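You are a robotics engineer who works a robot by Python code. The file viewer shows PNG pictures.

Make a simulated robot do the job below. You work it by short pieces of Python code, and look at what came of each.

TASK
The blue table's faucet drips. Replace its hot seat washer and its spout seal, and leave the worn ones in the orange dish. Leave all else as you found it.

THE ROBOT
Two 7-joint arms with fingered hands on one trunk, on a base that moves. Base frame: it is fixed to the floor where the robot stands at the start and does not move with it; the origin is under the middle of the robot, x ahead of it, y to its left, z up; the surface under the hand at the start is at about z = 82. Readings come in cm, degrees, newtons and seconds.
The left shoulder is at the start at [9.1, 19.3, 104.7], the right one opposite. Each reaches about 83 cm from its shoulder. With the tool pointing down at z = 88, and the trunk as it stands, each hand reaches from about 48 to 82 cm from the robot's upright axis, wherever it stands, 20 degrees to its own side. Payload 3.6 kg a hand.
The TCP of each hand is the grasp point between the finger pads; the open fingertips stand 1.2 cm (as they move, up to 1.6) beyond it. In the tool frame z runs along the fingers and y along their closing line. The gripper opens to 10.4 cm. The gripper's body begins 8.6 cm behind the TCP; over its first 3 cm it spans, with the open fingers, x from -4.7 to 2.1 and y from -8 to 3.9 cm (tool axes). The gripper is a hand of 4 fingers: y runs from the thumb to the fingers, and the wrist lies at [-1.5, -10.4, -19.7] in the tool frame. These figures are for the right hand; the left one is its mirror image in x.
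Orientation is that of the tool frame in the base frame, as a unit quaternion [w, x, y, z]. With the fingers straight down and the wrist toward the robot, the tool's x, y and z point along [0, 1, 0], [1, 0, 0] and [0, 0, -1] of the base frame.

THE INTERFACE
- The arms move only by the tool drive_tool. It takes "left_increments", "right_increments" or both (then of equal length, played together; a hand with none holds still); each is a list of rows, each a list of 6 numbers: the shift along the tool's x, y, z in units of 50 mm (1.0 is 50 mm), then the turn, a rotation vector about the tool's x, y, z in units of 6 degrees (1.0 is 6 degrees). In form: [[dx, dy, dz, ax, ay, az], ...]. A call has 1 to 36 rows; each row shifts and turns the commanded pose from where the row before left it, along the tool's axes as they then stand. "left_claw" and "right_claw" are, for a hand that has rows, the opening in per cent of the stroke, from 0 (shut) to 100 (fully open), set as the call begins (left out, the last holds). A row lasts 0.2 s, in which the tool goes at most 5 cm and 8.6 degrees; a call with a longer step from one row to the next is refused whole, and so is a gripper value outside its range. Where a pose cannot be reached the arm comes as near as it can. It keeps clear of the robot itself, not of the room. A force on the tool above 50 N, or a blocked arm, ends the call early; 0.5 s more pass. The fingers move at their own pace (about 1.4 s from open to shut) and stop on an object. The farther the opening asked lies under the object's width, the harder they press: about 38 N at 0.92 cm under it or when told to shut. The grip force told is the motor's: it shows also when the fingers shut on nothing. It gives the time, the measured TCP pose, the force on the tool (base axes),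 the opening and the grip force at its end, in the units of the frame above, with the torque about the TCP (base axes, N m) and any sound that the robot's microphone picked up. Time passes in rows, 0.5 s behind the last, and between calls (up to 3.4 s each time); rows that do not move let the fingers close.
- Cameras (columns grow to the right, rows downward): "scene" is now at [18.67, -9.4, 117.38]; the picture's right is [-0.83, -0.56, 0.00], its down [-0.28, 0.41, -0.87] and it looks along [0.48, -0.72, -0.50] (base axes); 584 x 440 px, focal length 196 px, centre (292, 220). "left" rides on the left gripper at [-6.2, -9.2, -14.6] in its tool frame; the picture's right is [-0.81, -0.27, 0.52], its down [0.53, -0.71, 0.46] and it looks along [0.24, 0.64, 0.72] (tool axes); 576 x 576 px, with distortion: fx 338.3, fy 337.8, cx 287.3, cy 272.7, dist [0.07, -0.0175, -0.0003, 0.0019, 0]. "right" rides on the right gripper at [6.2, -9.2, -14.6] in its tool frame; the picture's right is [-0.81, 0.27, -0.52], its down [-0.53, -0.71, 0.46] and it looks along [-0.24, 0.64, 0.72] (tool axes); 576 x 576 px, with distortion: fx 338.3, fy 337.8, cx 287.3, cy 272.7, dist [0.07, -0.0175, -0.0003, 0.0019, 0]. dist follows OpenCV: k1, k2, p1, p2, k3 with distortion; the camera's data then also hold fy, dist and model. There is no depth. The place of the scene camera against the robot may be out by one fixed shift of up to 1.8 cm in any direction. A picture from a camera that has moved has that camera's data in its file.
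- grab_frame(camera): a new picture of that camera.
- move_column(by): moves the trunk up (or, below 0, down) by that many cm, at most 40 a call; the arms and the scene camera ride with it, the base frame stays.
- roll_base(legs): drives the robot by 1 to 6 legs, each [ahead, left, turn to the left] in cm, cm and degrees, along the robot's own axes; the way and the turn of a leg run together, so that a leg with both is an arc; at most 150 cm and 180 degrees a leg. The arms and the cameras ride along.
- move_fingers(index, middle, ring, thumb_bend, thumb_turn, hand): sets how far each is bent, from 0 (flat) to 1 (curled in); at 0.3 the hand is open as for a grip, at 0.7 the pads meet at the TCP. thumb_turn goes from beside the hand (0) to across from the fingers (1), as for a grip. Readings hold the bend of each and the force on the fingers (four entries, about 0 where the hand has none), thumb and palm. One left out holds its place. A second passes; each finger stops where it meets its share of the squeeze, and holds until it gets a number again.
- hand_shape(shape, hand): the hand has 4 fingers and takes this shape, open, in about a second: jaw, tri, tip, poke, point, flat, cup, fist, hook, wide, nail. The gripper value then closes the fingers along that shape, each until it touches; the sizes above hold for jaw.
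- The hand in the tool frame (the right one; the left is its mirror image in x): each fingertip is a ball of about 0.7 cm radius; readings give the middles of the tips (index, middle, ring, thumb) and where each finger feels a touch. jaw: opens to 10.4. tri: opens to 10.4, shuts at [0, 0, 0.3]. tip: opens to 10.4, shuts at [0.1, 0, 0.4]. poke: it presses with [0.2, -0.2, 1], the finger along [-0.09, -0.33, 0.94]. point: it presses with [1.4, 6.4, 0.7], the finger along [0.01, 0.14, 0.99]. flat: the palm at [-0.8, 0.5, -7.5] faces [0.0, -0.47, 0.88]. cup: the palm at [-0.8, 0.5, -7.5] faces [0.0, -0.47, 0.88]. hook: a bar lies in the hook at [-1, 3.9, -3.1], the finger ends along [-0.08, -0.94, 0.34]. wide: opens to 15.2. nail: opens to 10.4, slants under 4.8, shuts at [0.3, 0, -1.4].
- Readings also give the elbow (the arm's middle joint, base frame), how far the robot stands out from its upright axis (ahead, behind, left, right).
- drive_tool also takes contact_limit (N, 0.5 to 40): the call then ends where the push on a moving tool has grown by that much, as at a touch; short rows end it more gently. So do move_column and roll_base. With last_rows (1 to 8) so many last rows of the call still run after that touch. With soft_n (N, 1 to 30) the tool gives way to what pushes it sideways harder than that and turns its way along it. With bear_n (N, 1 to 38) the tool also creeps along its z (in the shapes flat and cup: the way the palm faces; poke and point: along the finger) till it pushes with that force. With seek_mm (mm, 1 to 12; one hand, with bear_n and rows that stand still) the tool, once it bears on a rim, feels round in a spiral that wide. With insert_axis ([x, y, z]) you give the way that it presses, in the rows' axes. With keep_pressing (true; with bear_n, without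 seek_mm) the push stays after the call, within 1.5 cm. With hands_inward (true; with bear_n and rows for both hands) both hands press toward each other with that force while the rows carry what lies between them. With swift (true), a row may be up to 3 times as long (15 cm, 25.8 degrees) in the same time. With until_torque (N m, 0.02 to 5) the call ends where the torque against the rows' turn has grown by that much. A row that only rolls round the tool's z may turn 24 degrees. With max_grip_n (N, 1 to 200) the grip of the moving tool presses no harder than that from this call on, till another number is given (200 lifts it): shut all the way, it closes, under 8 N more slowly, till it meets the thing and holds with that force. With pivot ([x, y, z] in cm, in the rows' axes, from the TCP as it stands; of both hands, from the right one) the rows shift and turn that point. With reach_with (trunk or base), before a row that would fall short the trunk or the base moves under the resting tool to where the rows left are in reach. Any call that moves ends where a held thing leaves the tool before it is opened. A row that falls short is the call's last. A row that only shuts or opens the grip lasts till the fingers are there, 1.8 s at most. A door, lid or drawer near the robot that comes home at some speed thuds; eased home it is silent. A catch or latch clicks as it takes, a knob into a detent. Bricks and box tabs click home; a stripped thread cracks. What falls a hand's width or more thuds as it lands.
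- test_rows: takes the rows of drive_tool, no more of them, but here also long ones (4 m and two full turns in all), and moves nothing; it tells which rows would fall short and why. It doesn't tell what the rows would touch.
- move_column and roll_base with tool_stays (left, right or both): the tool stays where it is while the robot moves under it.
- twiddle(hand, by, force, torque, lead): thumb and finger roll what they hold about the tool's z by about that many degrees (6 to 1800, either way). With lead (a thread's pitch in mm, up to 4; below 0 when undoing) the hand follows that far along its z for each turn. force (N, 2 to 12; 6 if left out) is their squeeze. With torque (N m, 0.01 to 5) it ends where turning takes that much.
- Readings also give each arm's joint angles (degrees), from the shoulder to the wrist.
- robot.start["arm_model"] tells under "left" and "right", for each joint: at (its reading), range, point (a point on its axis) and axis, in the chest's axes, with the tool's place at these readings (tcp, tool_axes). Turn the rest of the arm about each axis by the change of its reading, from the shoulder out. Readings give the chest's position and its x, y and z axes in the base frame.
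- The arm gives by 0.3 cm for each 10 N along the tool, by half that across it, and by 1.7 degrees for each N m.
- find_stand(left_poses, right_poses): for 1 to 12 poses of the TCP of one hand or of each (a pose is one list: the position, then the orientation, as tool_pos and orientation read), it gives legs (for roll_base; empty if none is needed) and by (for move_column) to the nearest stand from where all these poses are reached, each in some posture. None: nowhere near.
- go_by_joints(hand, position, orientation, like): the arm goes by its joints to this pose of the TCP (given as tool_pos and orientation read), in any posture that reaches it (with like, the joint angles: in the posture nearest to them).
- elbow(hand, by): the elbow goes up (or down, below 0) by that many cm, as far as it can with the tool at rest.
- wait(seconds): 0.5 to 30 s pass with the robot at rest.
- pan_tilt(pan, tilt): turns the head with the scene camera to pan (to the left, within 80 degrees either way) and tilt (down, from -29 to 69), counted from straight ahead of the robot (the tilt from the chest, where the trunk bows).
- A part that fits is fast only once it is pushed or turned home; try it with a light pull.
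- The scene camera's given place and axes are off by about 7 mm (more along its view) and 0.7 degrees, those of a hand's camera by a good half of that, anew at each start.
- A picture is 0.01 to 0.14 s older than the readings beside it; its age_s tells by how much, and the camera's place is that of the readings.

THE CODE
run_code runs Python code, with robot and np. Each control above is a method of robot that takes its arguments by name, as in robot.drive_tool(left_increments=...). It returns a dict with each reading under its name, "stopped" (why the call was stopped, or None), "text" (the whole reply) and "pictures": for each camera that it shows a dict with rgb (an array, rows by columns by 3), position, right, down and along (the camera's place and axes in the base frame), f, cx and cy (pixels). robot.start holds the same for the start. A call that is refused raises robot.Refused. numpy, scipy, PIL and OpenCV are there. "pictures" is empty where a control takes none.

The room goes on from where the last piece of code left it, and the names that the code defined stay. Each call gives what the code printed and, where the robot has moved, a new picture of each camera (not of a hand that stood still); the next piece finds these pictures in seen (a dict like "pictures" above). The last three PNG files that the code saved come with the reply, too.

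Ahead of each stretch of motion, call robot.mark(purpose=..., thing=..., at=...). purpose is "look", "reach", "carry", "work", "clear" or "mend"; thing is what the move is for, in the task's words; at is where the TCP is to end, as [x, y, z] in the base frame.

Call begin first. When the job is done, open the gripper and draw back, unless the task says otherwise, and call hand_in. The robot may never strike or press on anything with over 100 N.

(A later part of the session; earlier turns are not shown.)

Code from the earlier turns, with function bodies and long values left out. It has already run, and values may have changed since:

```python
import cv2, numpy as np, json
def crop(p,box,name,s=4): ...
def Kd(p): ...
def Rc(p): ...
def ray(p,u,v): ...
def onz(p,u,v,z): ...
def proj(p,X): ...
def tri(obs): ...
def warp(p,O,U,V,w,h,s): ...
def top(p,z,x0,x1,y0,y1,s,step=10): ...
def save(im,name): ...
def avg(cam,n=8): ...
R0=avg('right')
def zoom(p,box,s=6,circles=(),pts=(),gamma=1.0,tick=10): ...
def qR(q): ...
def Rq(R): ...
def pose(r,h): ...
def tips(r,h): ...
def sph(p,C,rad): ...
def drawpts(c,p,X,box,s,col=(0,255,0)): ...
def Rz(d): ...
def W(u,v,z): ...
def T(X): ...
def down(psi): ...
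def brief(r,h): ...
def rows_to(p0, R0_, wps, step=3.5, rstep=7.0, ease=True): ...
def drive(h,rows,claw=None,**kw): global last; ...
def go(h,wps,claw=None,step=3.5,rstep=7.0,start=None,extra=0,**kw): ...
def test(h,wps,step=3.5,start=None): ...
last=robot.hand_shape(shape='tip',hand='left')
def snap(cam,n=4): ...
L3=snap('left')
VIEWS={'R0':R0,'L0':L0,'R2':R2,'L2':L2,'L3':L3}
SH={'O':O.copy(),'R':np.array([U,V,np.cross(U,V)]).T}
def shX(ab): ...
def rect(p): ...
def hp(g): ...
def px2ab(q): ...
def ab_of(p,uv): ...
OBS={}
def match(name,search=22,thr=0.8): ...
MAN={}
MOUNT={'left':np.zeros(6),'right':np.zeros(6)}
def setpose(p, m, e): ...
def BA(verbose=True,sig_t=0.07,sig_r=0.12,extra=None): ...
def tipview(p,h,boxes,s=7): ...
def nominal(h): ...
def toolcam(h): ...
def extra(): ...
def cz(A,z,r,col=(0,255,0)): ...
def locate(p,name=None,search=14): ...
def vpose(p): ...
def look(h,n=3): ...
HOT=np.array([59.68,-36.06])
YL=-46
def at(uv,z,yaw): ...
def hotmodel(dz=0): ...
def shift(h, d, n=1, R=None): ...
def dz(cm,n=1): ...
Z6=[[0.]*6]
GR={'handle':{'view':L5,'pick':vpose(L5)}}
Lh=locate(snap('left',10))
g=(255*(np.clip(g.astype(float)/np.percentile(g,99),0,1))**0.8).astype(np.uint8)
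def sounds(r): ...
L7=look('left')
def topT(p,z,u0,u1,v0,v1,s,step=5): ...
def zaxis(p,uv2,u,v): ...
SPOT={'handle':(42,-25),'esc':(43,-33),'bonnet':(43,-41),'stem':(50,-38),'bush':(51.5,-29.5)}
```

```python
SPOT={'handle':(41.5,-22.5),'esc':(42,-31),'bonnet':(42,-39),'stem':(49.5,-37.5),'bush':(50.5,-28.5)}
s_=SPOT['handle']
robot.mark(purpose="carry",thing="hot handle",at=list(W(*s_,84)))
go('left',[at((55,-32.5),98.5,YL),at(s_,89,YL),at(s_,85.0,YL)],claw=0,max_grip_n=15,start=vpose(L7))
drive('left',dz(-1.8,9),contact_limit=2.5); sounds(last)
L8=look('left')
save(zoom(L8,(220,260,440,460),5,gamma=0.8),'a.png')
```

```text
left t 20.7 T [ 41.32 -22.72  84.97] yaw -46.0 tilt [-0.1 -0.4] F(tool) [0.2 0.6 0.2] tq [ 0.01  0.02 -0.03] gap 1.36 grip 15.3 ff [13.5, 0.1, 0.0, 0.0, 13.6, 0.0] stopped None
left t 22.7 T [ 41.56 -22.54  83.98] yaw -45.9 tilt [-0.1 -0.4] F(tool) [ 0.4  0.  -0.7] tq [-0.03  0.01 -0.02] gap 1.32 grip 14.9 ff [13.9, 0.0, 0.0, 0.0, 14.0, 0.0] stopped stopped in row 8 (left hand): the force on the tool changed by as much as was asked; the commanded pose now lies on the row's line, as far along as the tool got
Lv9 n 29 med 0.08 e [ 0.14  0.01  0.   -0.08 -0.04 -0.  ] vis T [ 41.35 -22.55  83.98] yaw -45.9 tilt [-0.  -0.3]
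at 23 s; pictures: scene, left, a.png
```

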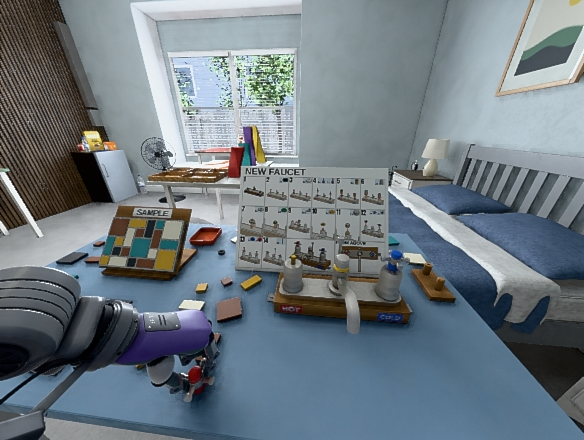

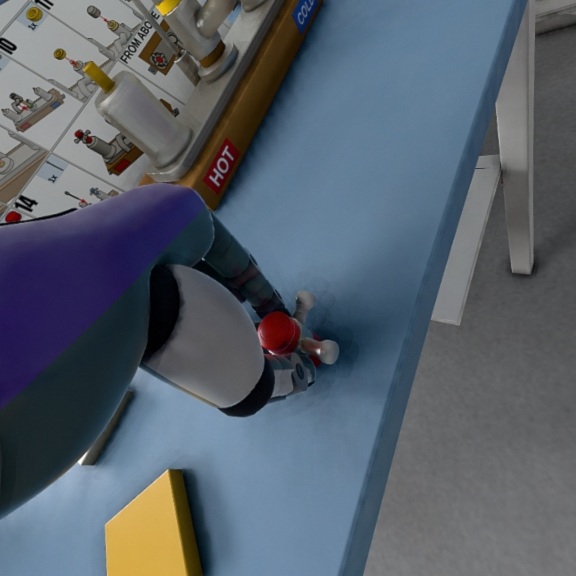

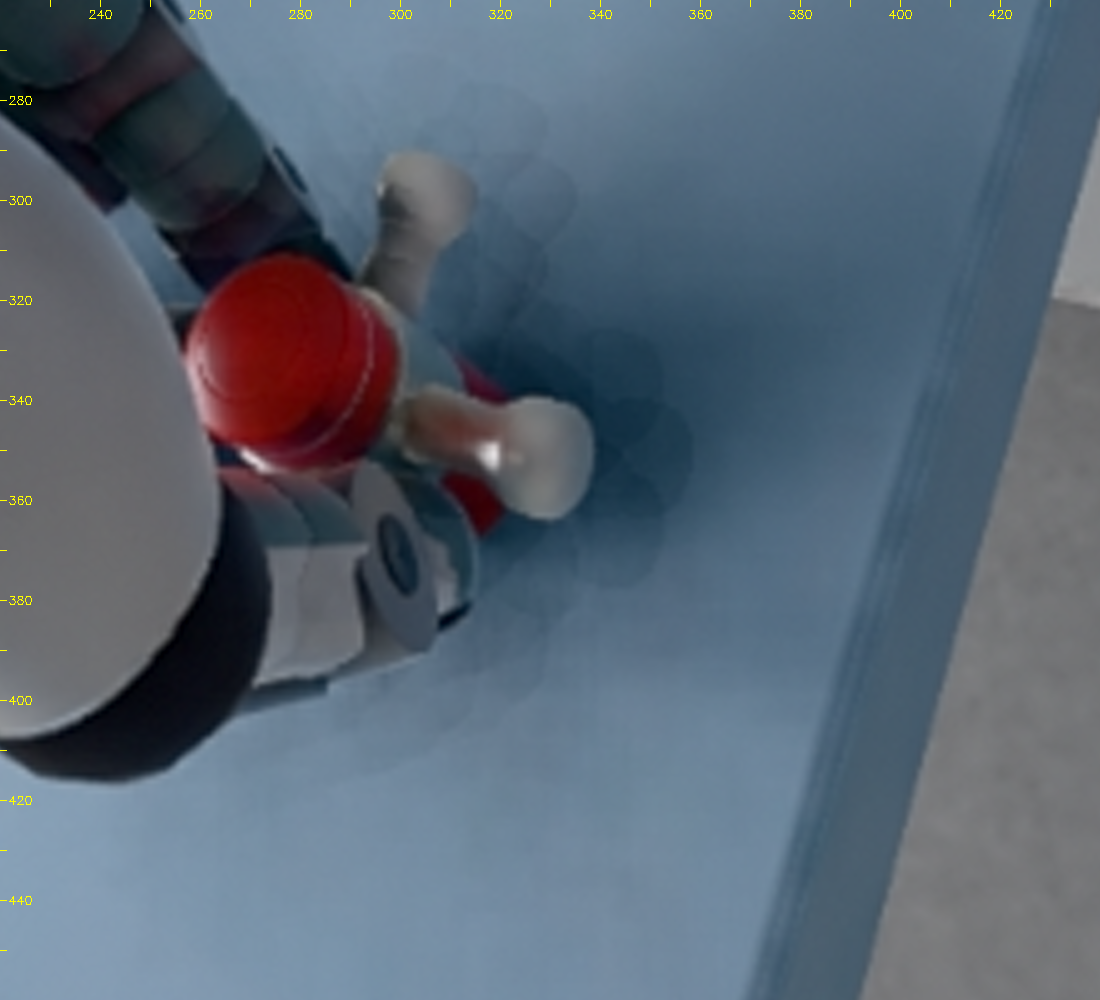

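```python
GR['handle']['put']=L8
robot.mark(purpose="clear",thing="hot handle",at=list(W(*SPOT['handle'],88)))
drive('left',Z6*2+dz(1.0,1)+dz(3,1),claw=36); sounds(last)
L9=look('left')
robot.mark(purpose="reach",thing="hot side's chrome cover",at=list(W(*HOT,91.2)))
go('left',[at((52,-30.5),97,YL),at(HOT,97.5,YL),at(HOT,94.2,YL)],claw=54,start=vpose(L9))
L10=look('left')
save(zoom(L9,(240,280,400,440),6,gamma=0.8),'a.png')
A=W(*HOT,0)
save(zoom(L8,(60,0,260,200),6,circles=[cz(A,94.14,0.42),cz(A,92.18,1.65),cz(A,91.7,1.95),cz(A,87,1.95),cz(A,86,2.3)],gamma=0.8),'b.png')
```

```text
left t 25.2 T [ 41.31 -22.53  87.78] yaw -46.0 tilt [ 0.1 -0.4] F(tool) [0.2 0.1 0.3] tq [-0.01  0.02  0.01] gap 3.56 grip 0.1 ff [0.1, 0.1, 0.1, 0.0, 0.0, 0.0] stopped None
Lv10 n 34 med 0.07 e [ 0.09  0.02 -0.02  0.02  0.02 -0.02] vis T [ 41.13 -22.37  87.74] yaw -45.9 tilt [ 0.1 -0.3]
left t 27.7 T [ 59.91 -36.39  94.34] yaw -46.0 tilt [ 0.1 -0.1] F(tool) [0.1 0.3 0.2] tq [-0.01  0.04  0.  ] gap 5.42 grip 0.0 ff [0.0, 0.1, 0.0, 0.0, 0.0, 0.0] stopped None
Lv11 n 66 med 0.04 e [-0.08 -0.02  0.12 -0.05 -0.04  0.03] vis T [ 59.95 -36.28  94.32] yaw -46.0 tilt [ 0.1 -0.1]
at 28 s; pictures: scene, left, a.png, b.png
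```

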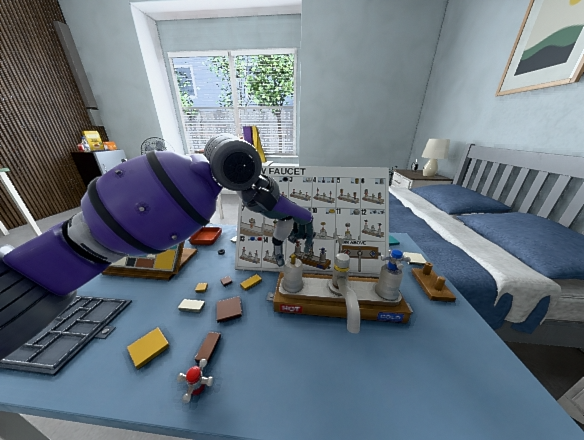

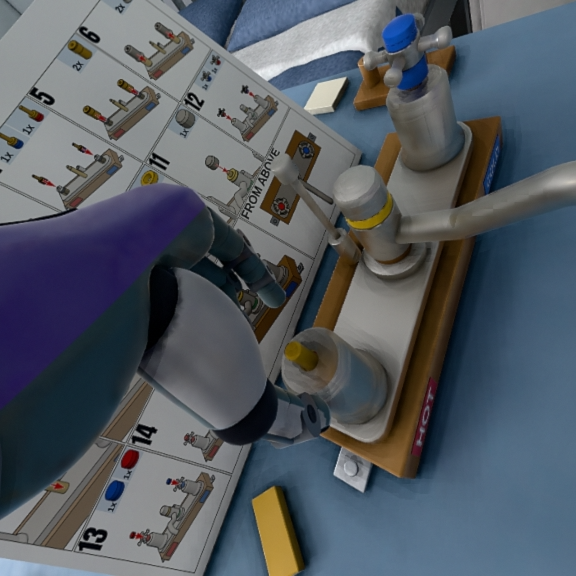

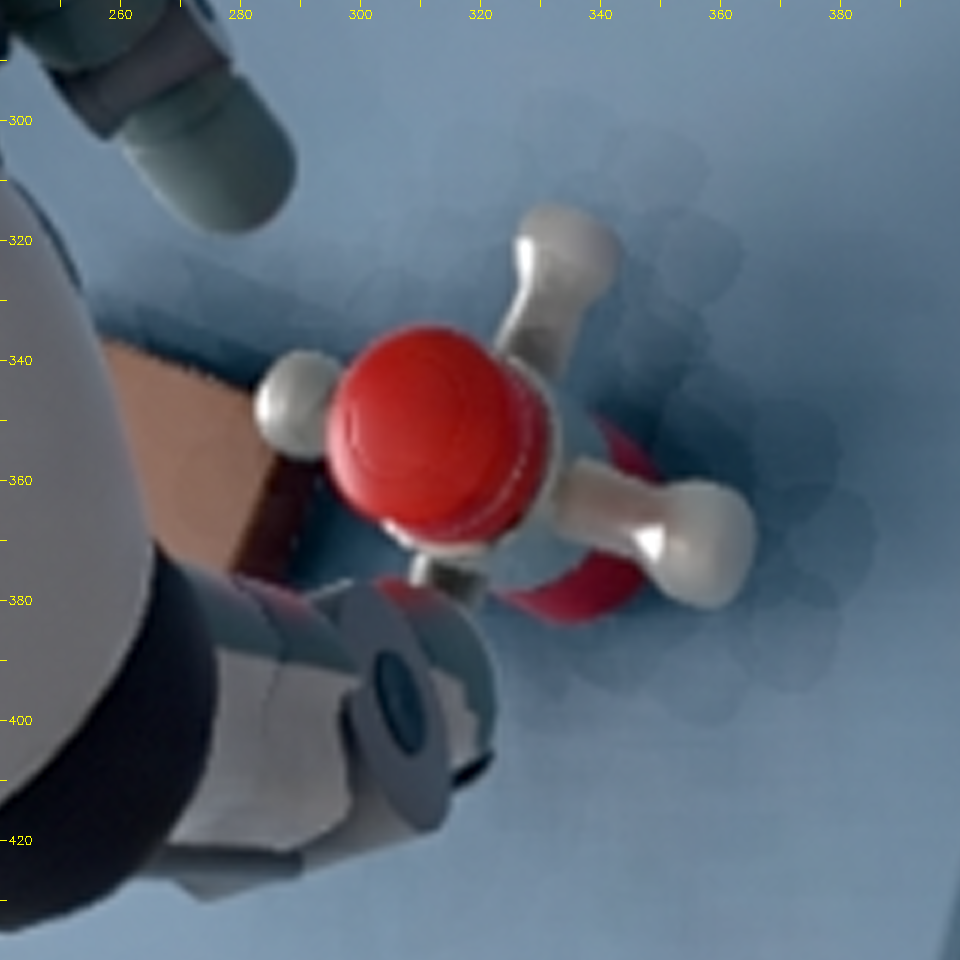

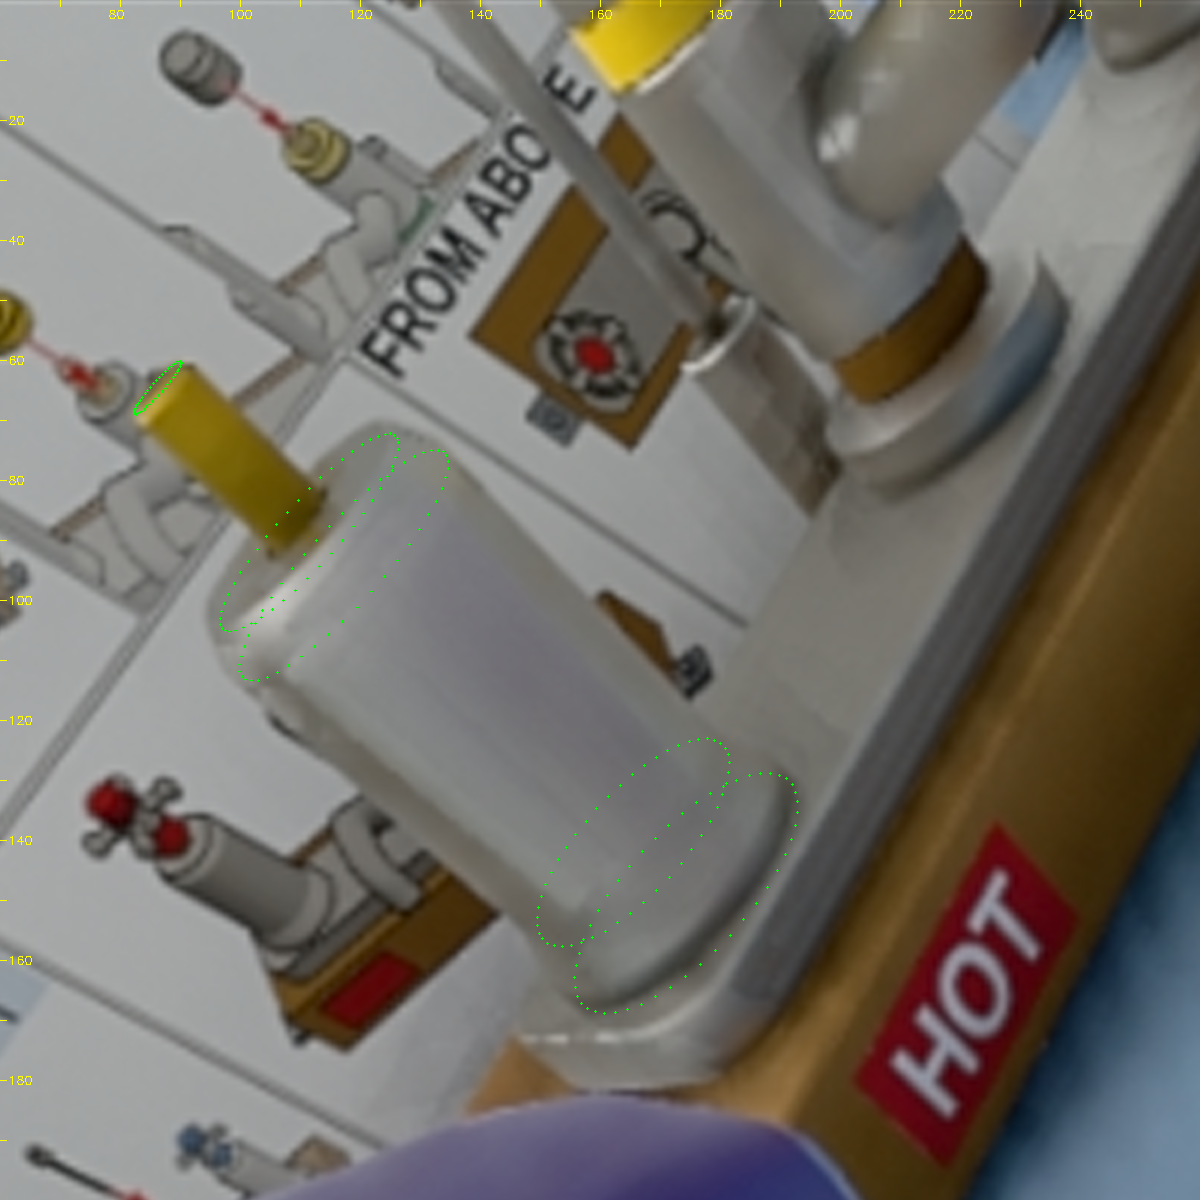

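```python
def toward(h,view,uv,z,n,lat_first=True):
    d=np.array([uv[0],uv[1],z])-T(vpose(view)[0]); R=vpose(view)[1]
    if lat_first and n>1:
        return shift(h,[d[0],d[1],d[2]/n],1,R)+shift(h,[0,0,d[2]*(n-1)/n],n-1,R)
    return shift(h,d,n,R)
robot.mark(purpose="reach",thing="hot side's chrome cover",at=list(W(*HOT,91.2)))
drive('left',toward('left',L10,HOT,91.2,3),contact_limit=4)
drive('left',Z6*4,claw=0,max_grip_n=18); print(last['left_fingertips'])
L11=look('left')
save(zoom(L11,(220,260,440,460),6,circles=[cz(A,94.14,0.42),cz(A,92.18,1.65),cz(A,86.1,2.3)],gamma=0.8),'a.png')
```

```text
left t 29.3 T [ 59.81 -36.04  91.27] yaw -46.0 tilt [ 0.1 -0.1] F(tool) [ 0.5  0.3 -0.2] tq [ 0.01 -0.    0.03] gap 5.42 grip 0.0 ff [0.1, 0.1, 0.0, 0.0, 0.0, 0.1] stopped None
left t 31.2 T [ 59.8  -36.06  91.22] yaw -46.0 tilt [ 0.1 -0.1] F(tool) [-0.7  0.6  1. ] tq [ 0.01 -0.01 -0.  ] gap 3.29 grip 17.6 ff [16.0, 0.0, 0.0, 0.0, 16.1, 0.0] stopped None
[[0.04, 2.25, 0.4], [0.78, -0.38, -5.57], [2.53, -0.6, -6.22], [0.01, -2.62, 0.31]]
Lv12 n 53 med 0.05 e [-0.04  0.07  0.    0.07  0.07  0.02] vis T [ 59.65 -36.    91.23] yaw -46.0 tilt [ 0.1 -0.1]
at 31 s; pictures: scene, left, a.png
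```

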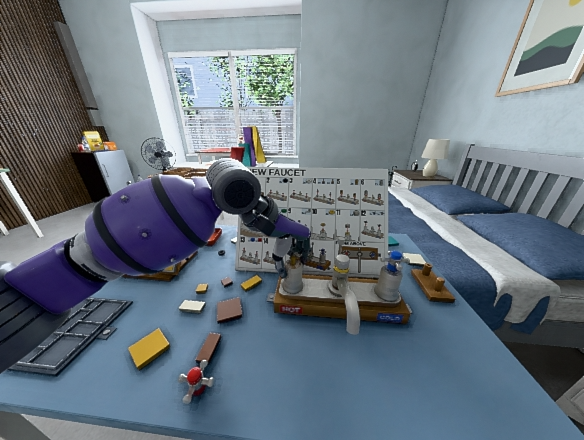

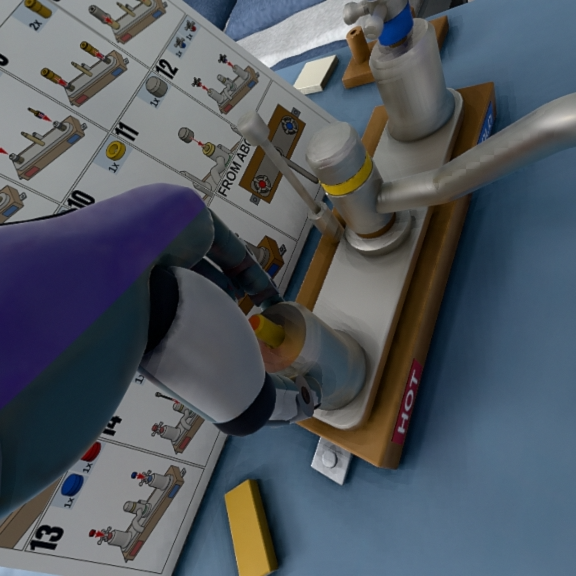

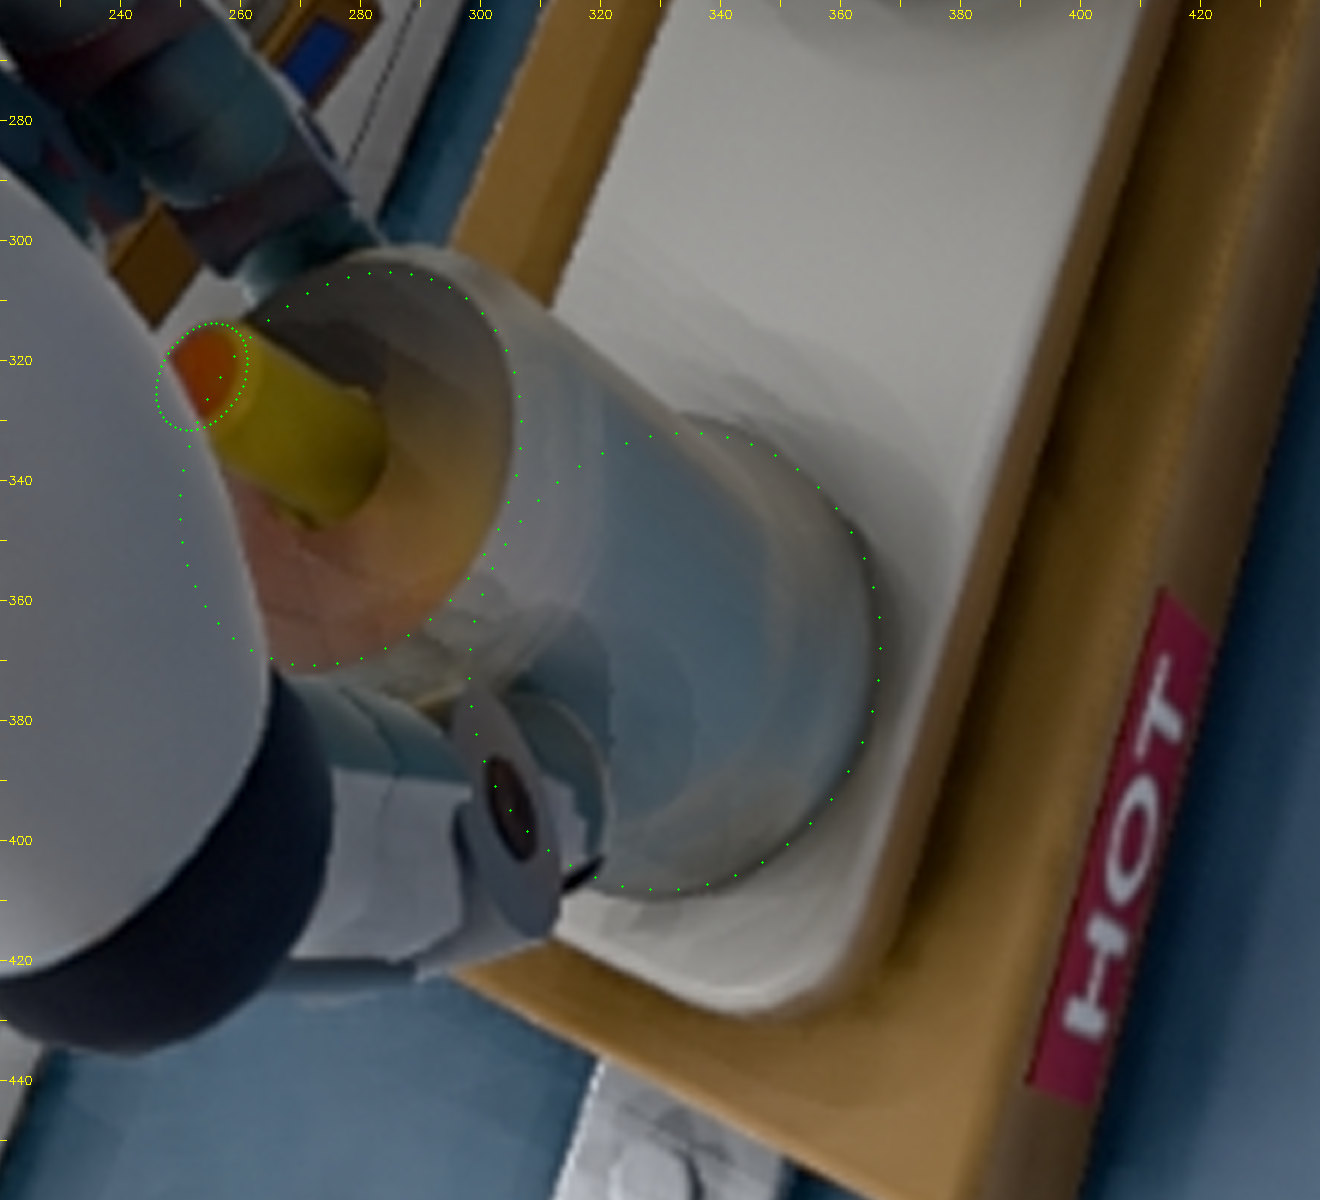

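```python
GR['esc']={'view':L11}
robot.mark(purpose="work",thing="hot side's chrome cover",at=list(W(*HOT,100.7)))
drive('left',dz(1.0,4)+dz(8.5,8),contact_limit=15); sounds(last)
L12=look('left')
save(zoom(L12,(220,260,440,460),6,circles=[cz(A,94.14,0.42)],gamma=0.8),'a.png')
```

```text
left t 35.8 T [ 59.78 -36.2  100.7 ] yaw -46.0 tilt [ 0.1 -0.2] F(tool) [-0.2 -0.2  0.5] tq [ 0.01 -0.    0.01] gap 3.24 grip 17.9 ff [16.5, 0.1, 0.0, 0.0, 16.5, 0.0] stopped None
Lv13 n 70 med 0.05 e [-0.03  0.02  0.03 -0.06 -0.02 -0.08] vis T [ 59.72 -36.08 100.72] yaw -46.1 tilt [ 0.1 -0.1]
at 36 s; pictures: scene, left, a.png
```

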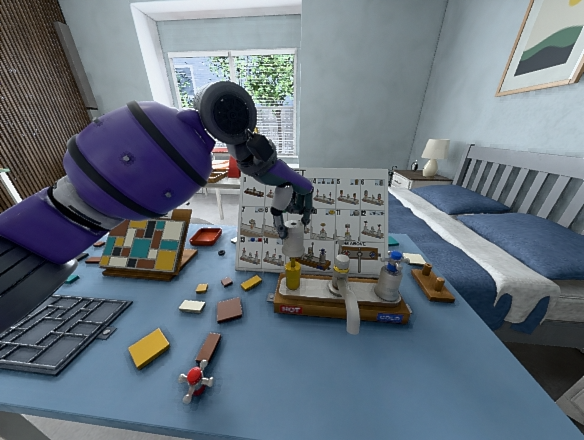

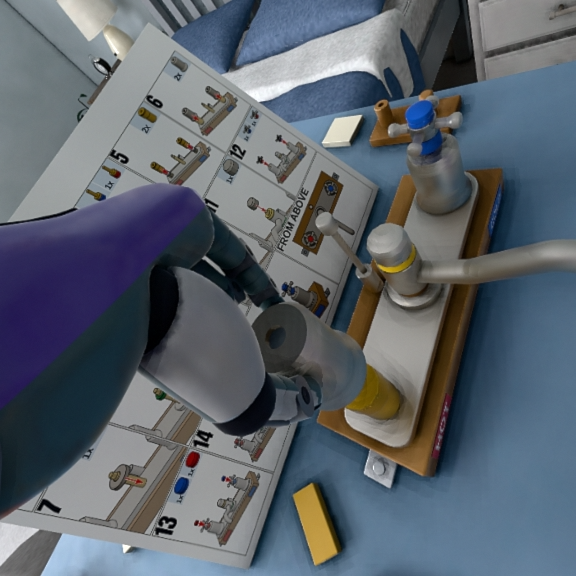

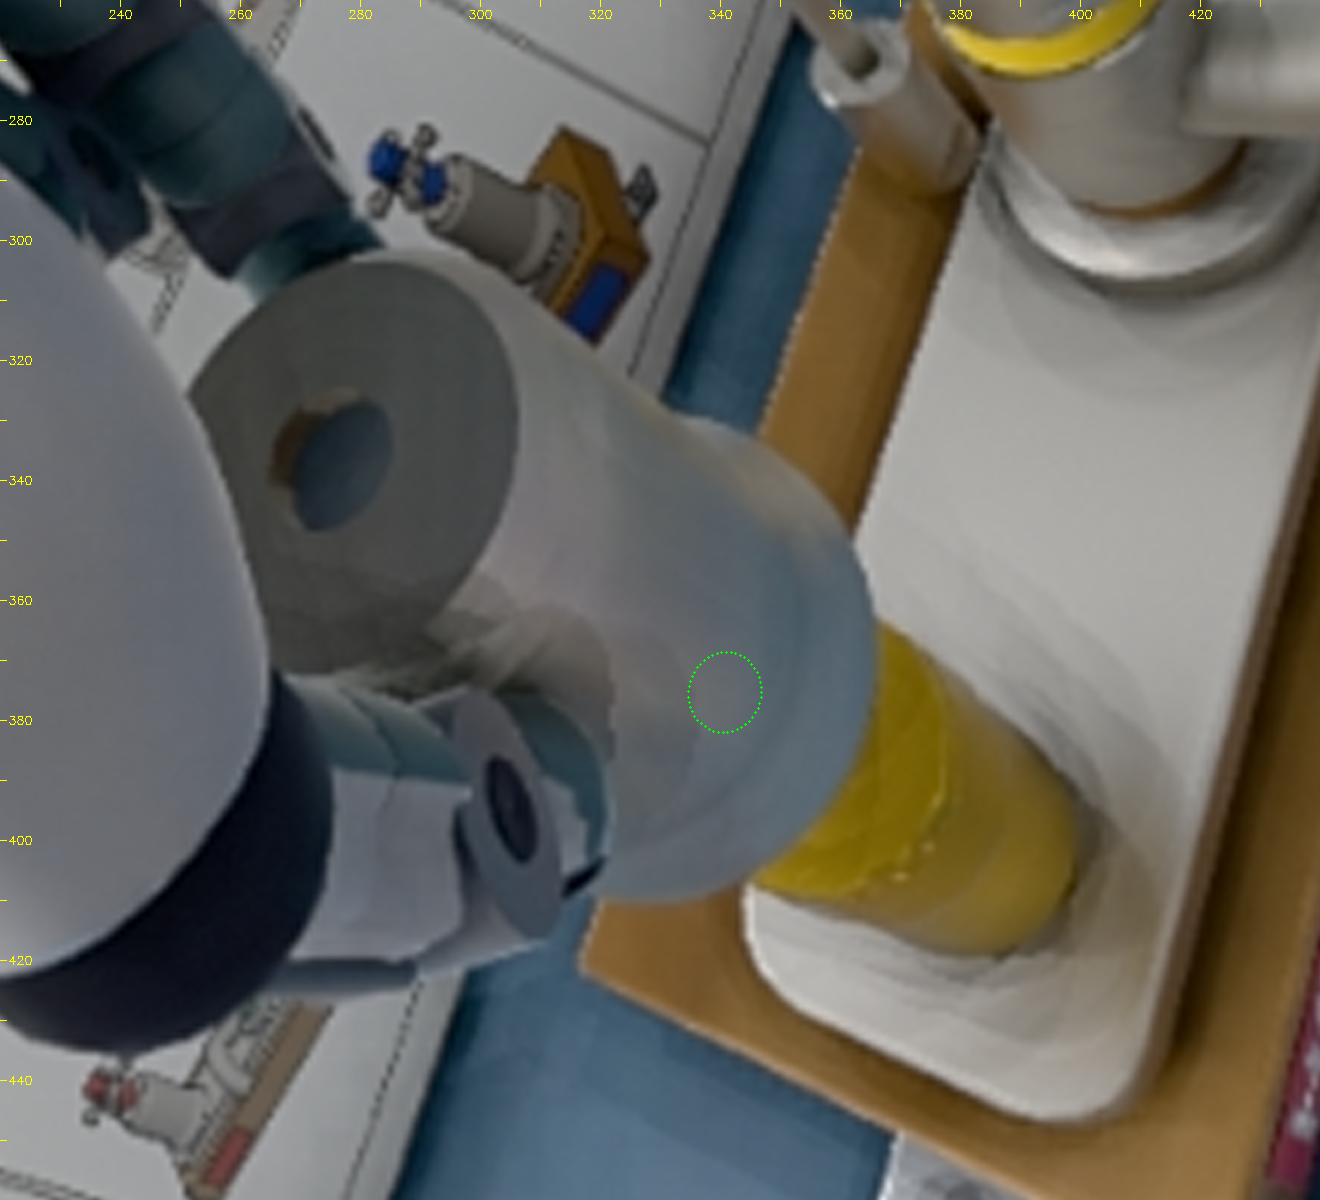

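```python
GR['esc']['held']=L12
s_=SPOT['esc']
robot.mark(purpose="carry",thing="hot side's chrome cover",at=list(W(*s_,87)))
go('left',[at((54,-34.5),100.5,YL),at(s_,92,YL),at(s_,87.8,YL)],start=vpose(L12))
drive('left',dz(-1.6,8),contact_limit=2.5); sounds(last)
L13=look('left'); GR['esc']['put']=L13
save(zoom(L13,(100,0,330,220),5,circles=[cz(A,94.14,0.42),cz(A,91.7,1.55),cz(A,86.1,1.45)],gamma=0.8),'a.png')
```

```text
left t 37.9 T [ 42.09 -30.77  87.87] yaw -46.0 tilt [-0.   0.3] F(tool) [-0.   0.   0.4] tq [-0.01 -0.02  0.02] gap 3.24 grip 18.1 ff [16.3, 0.0, 0.0, 0.1, 16.3, 0.0] stopped None
left t 39.8 T [ 42.06 -30.85  86.82] yaw -46.0 tilt [-0.   0.3] F(tool) [0.3 0.3 0.7] tq [-0.04 -0.01  0.01] gap 3.24 grip 17.6 ff [16.6, 0.0, 0.0, 0.0, 16.6, 0.0] stopped stopped in row 7 (left hand): the force on the tool changed by as much as was asked; the commanded pose now lies on the row's line, as far along as the tool got
Lv14 n 28 med 0.05 e [ 0.02  0.    0.01  0.01  0.03 -0.07] vis T [ 41.89 -30.81  86.87] yaw -45.9 tilt [-0.1  0.3]
at 40 s; pictures: scene, left, a.png
```

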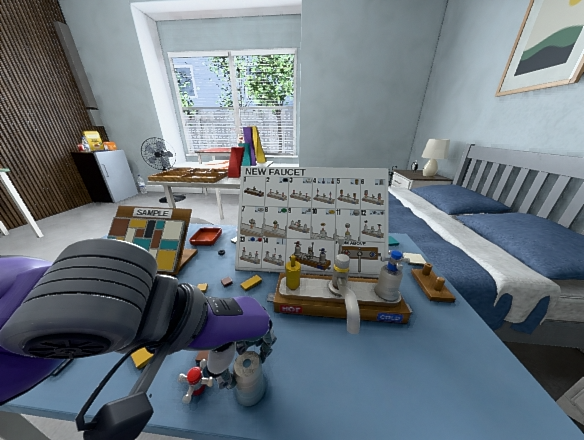

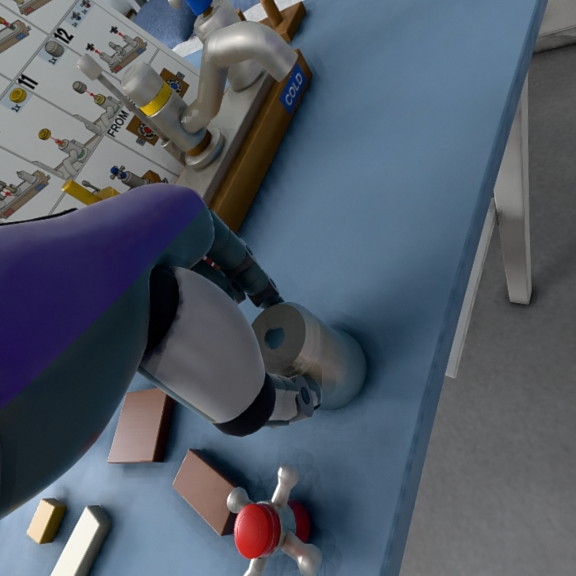

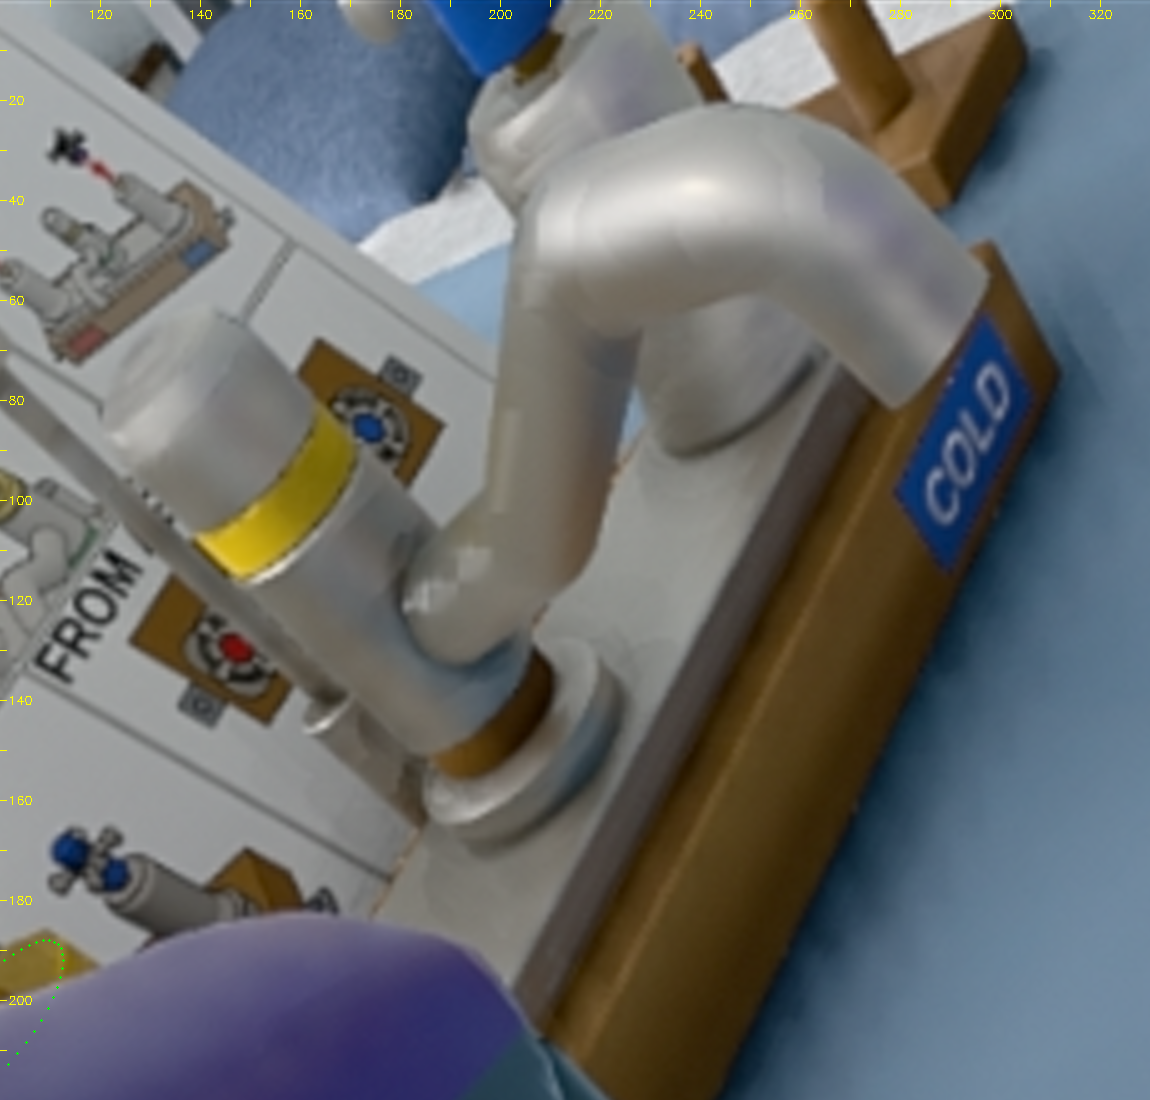

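```python
def release_go(h,view,claw,up,wps,wait=2,step=3.5):
    p,R=vpose(view)
    rows=Z6*wait+dz(up*0.35)+dz(up*0.65)+rows_to(p+[0,0,up],R,wps,step)
    r_=drive(h,rows,claw=claw); sounds(r_); return r_
robot.mark(purpose="reach",thing="hot side's brass sleeve",at=list(W(*HOT,91.0)))
release_go('left',L13,52,4,[at((52,-33.5),97,YL),at(HOT,97.3,YL),at(HOT,94.0,YL)])
L14=look('left')
save(zoom(L14,(240,290,420,450),7,circles=[cz(A,94.14,0.42),cz(A,91.7,1.55),cz(A,86.1,1.45)],gamma=0.8),'a.png')
```

```text
left t 43.7 T [ 59.83 -36.17  94.07] yaw -46.0 tilt [-0.1 -0.2] F(tool) [ 0.1 -0.4 -0.6] tq [-0.07  0.01  0.04] gap 5.34 grip 0.1 ff [0.0, 0.1, 0.1, 0.1, 0.2, 0.1] stopped None
Lv15 n 65 med 0.05 e [-0.02 -0.06 -0.04 -0.02  0.01 -0.05] vis T [ 59.7  -36.12  93.99] yaw -46.0 tilt [-0.1 -0.2]
at 44 s; pictures: scene, left, a.png
```

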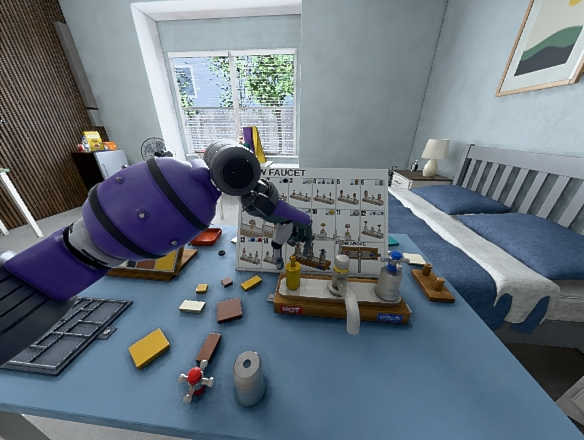

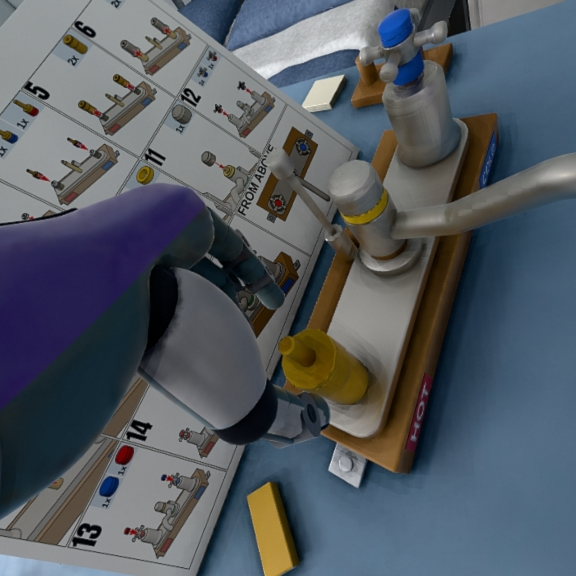

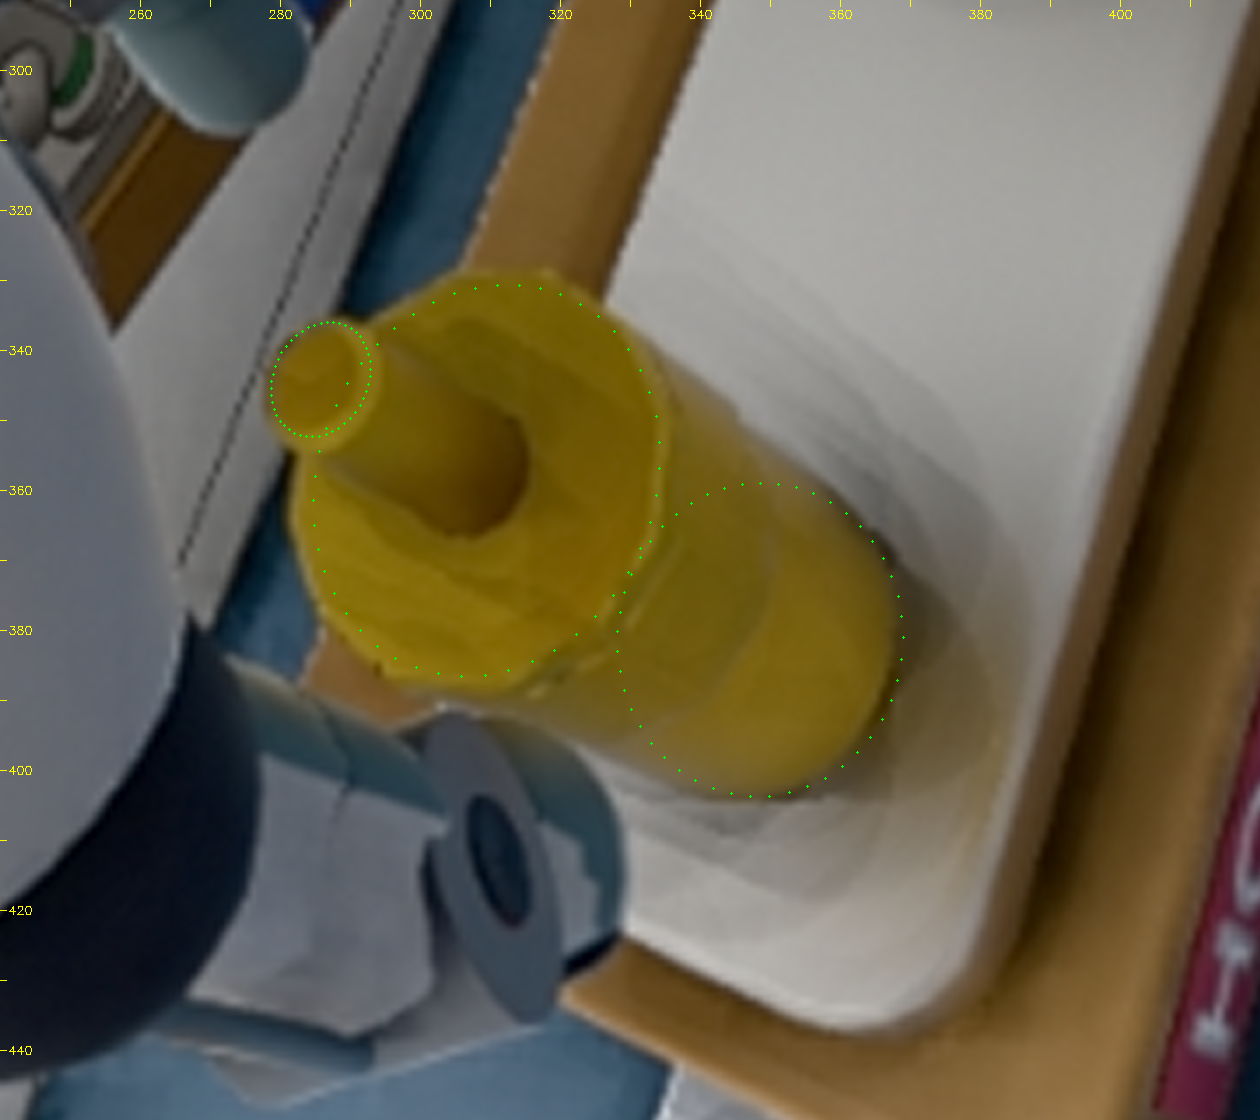

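```python
drive('left',toward('left',L14,HOT,91.1,3),contact_limit=4)
drive('left',Z6*4,claw=0,max_grip_n=25); print(last['left_fingertips'])
L15=look('left'); GR['bonnet']={'view':L15}
robot.mark(purpose="work",thing="hot side's brass sleeve",at=list(W(*HOT,100.5)))
drive('left',dz(1.25,5)+dz(8.2,8),contact_limit=18); sounds(last)
L16=look('left')
save(np.hstack([zoom(L15,(230,280,400,440),4,gamma=0.8),zoom(L16,(230,280,400,440),4,gamma=0.8)]),'a.png')
```

```text
left t 45.4 T [ 59.7  -36.22  91.31] yaw -46.0 tilt [-0.1 -0.2] F(tool) [-1.4 -0.3  0.2] tq [-0.01 -0.01 -0.01] gap 5.34 grip 0.1 ff [0.0, 0.2, 0.0, 0.1, 0.0, 0.0] stopped None
left t 48.0 T [ 59.74 -36.18  91.25] yaw -46.0 tilt [-0.1 -0.2] F(tool) [ 0.1 -0.3 -0.4] tq [-0.01 -0.01 -0.04] gap 2.33 grip 24.9 ff [23.9, 0.0, 0.0, 0.1, 24.4, 0.1] stopped None
[[-0.09, 1.79, 0.37], [0.71, -0.25, -5.72], [2.49, -0.56, -6.49], [-0.07, -2.27, 0.35]]
Lv16 n 54 med 0.07 e [-0.02  0.13 -0.07 -0.02  0.05 -0.08] vis T [ 59.69 -36.11  91.15] yaw -45.9 tilt [-0.1 -0.2]
left t 50.8 T [ 59.74 -36.04  95.29] yaw -46.0 tilt [ 0.2 -0.4] F(tool) [ 1.4 -0.7 -0.7] tq [ 0.02 -0.01  0.05] gap 0.44 grip 21.1 ff [0.1, 0.0, 0.0, 0.0, 1.5, 0.0] stopped stopped in row 9 (left hand): the held thing left the tool; the commanded pose is now the measured one
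Lv17 n 73 med 0.04 e [ 0.06  0.02 -0.05 -0.11  0.06 -0.04] vis T [ 59.77 -36.04  95.31] yaw -46.0 tilt [ 0.2 -0.3]
at 51 s; pictures: scene, left, a.png
```

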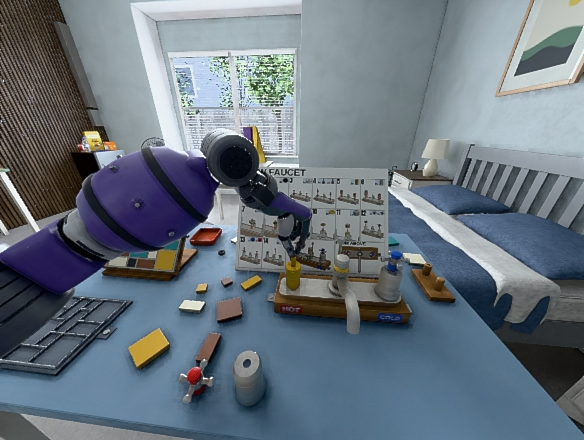

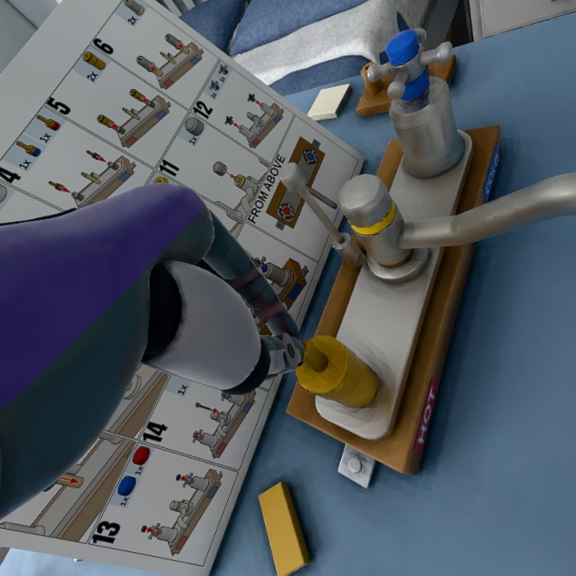

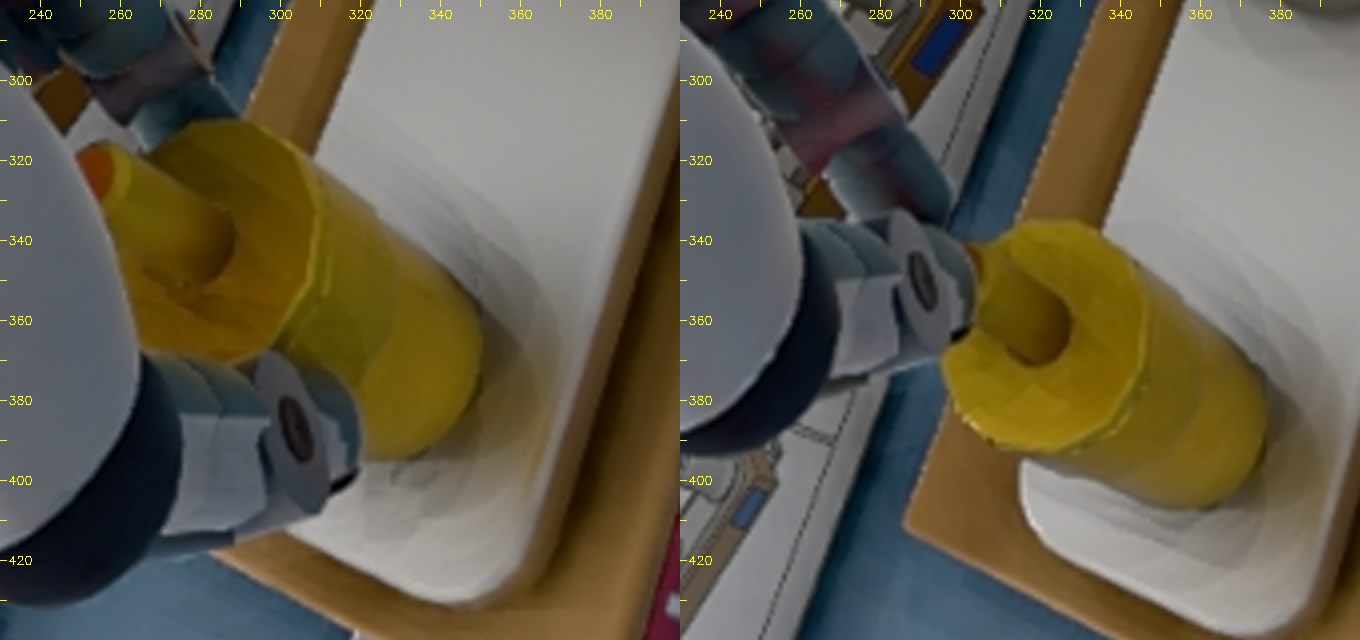

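```python
def enh(c,lo=1,hi=99):
    c=c.astype(float); a,b=np.percentile(c,[lo,hi]); return np.clip((c-a)/(b-a)*255,0,255).astype(np.uint8)
cs=[cz(A,91.8,1.65),cz(A,89.5,1.65,(255,0,0)),cz(A,86.1,1.45)]
save(np.hstack([zoom(L14,(270,320,380,420),6,circles=cs,gamma=0.7),zoom(L16,(280,320,390,420),6,circles=cs,gamma=0.7)]),'a.png')
Sx=snap('scene',8); save(zoom(Sx,(270,225,320,305),12,gamma=0.8),'b.png')
```

```text
at 51 s; pictures: a.png, b.png
```

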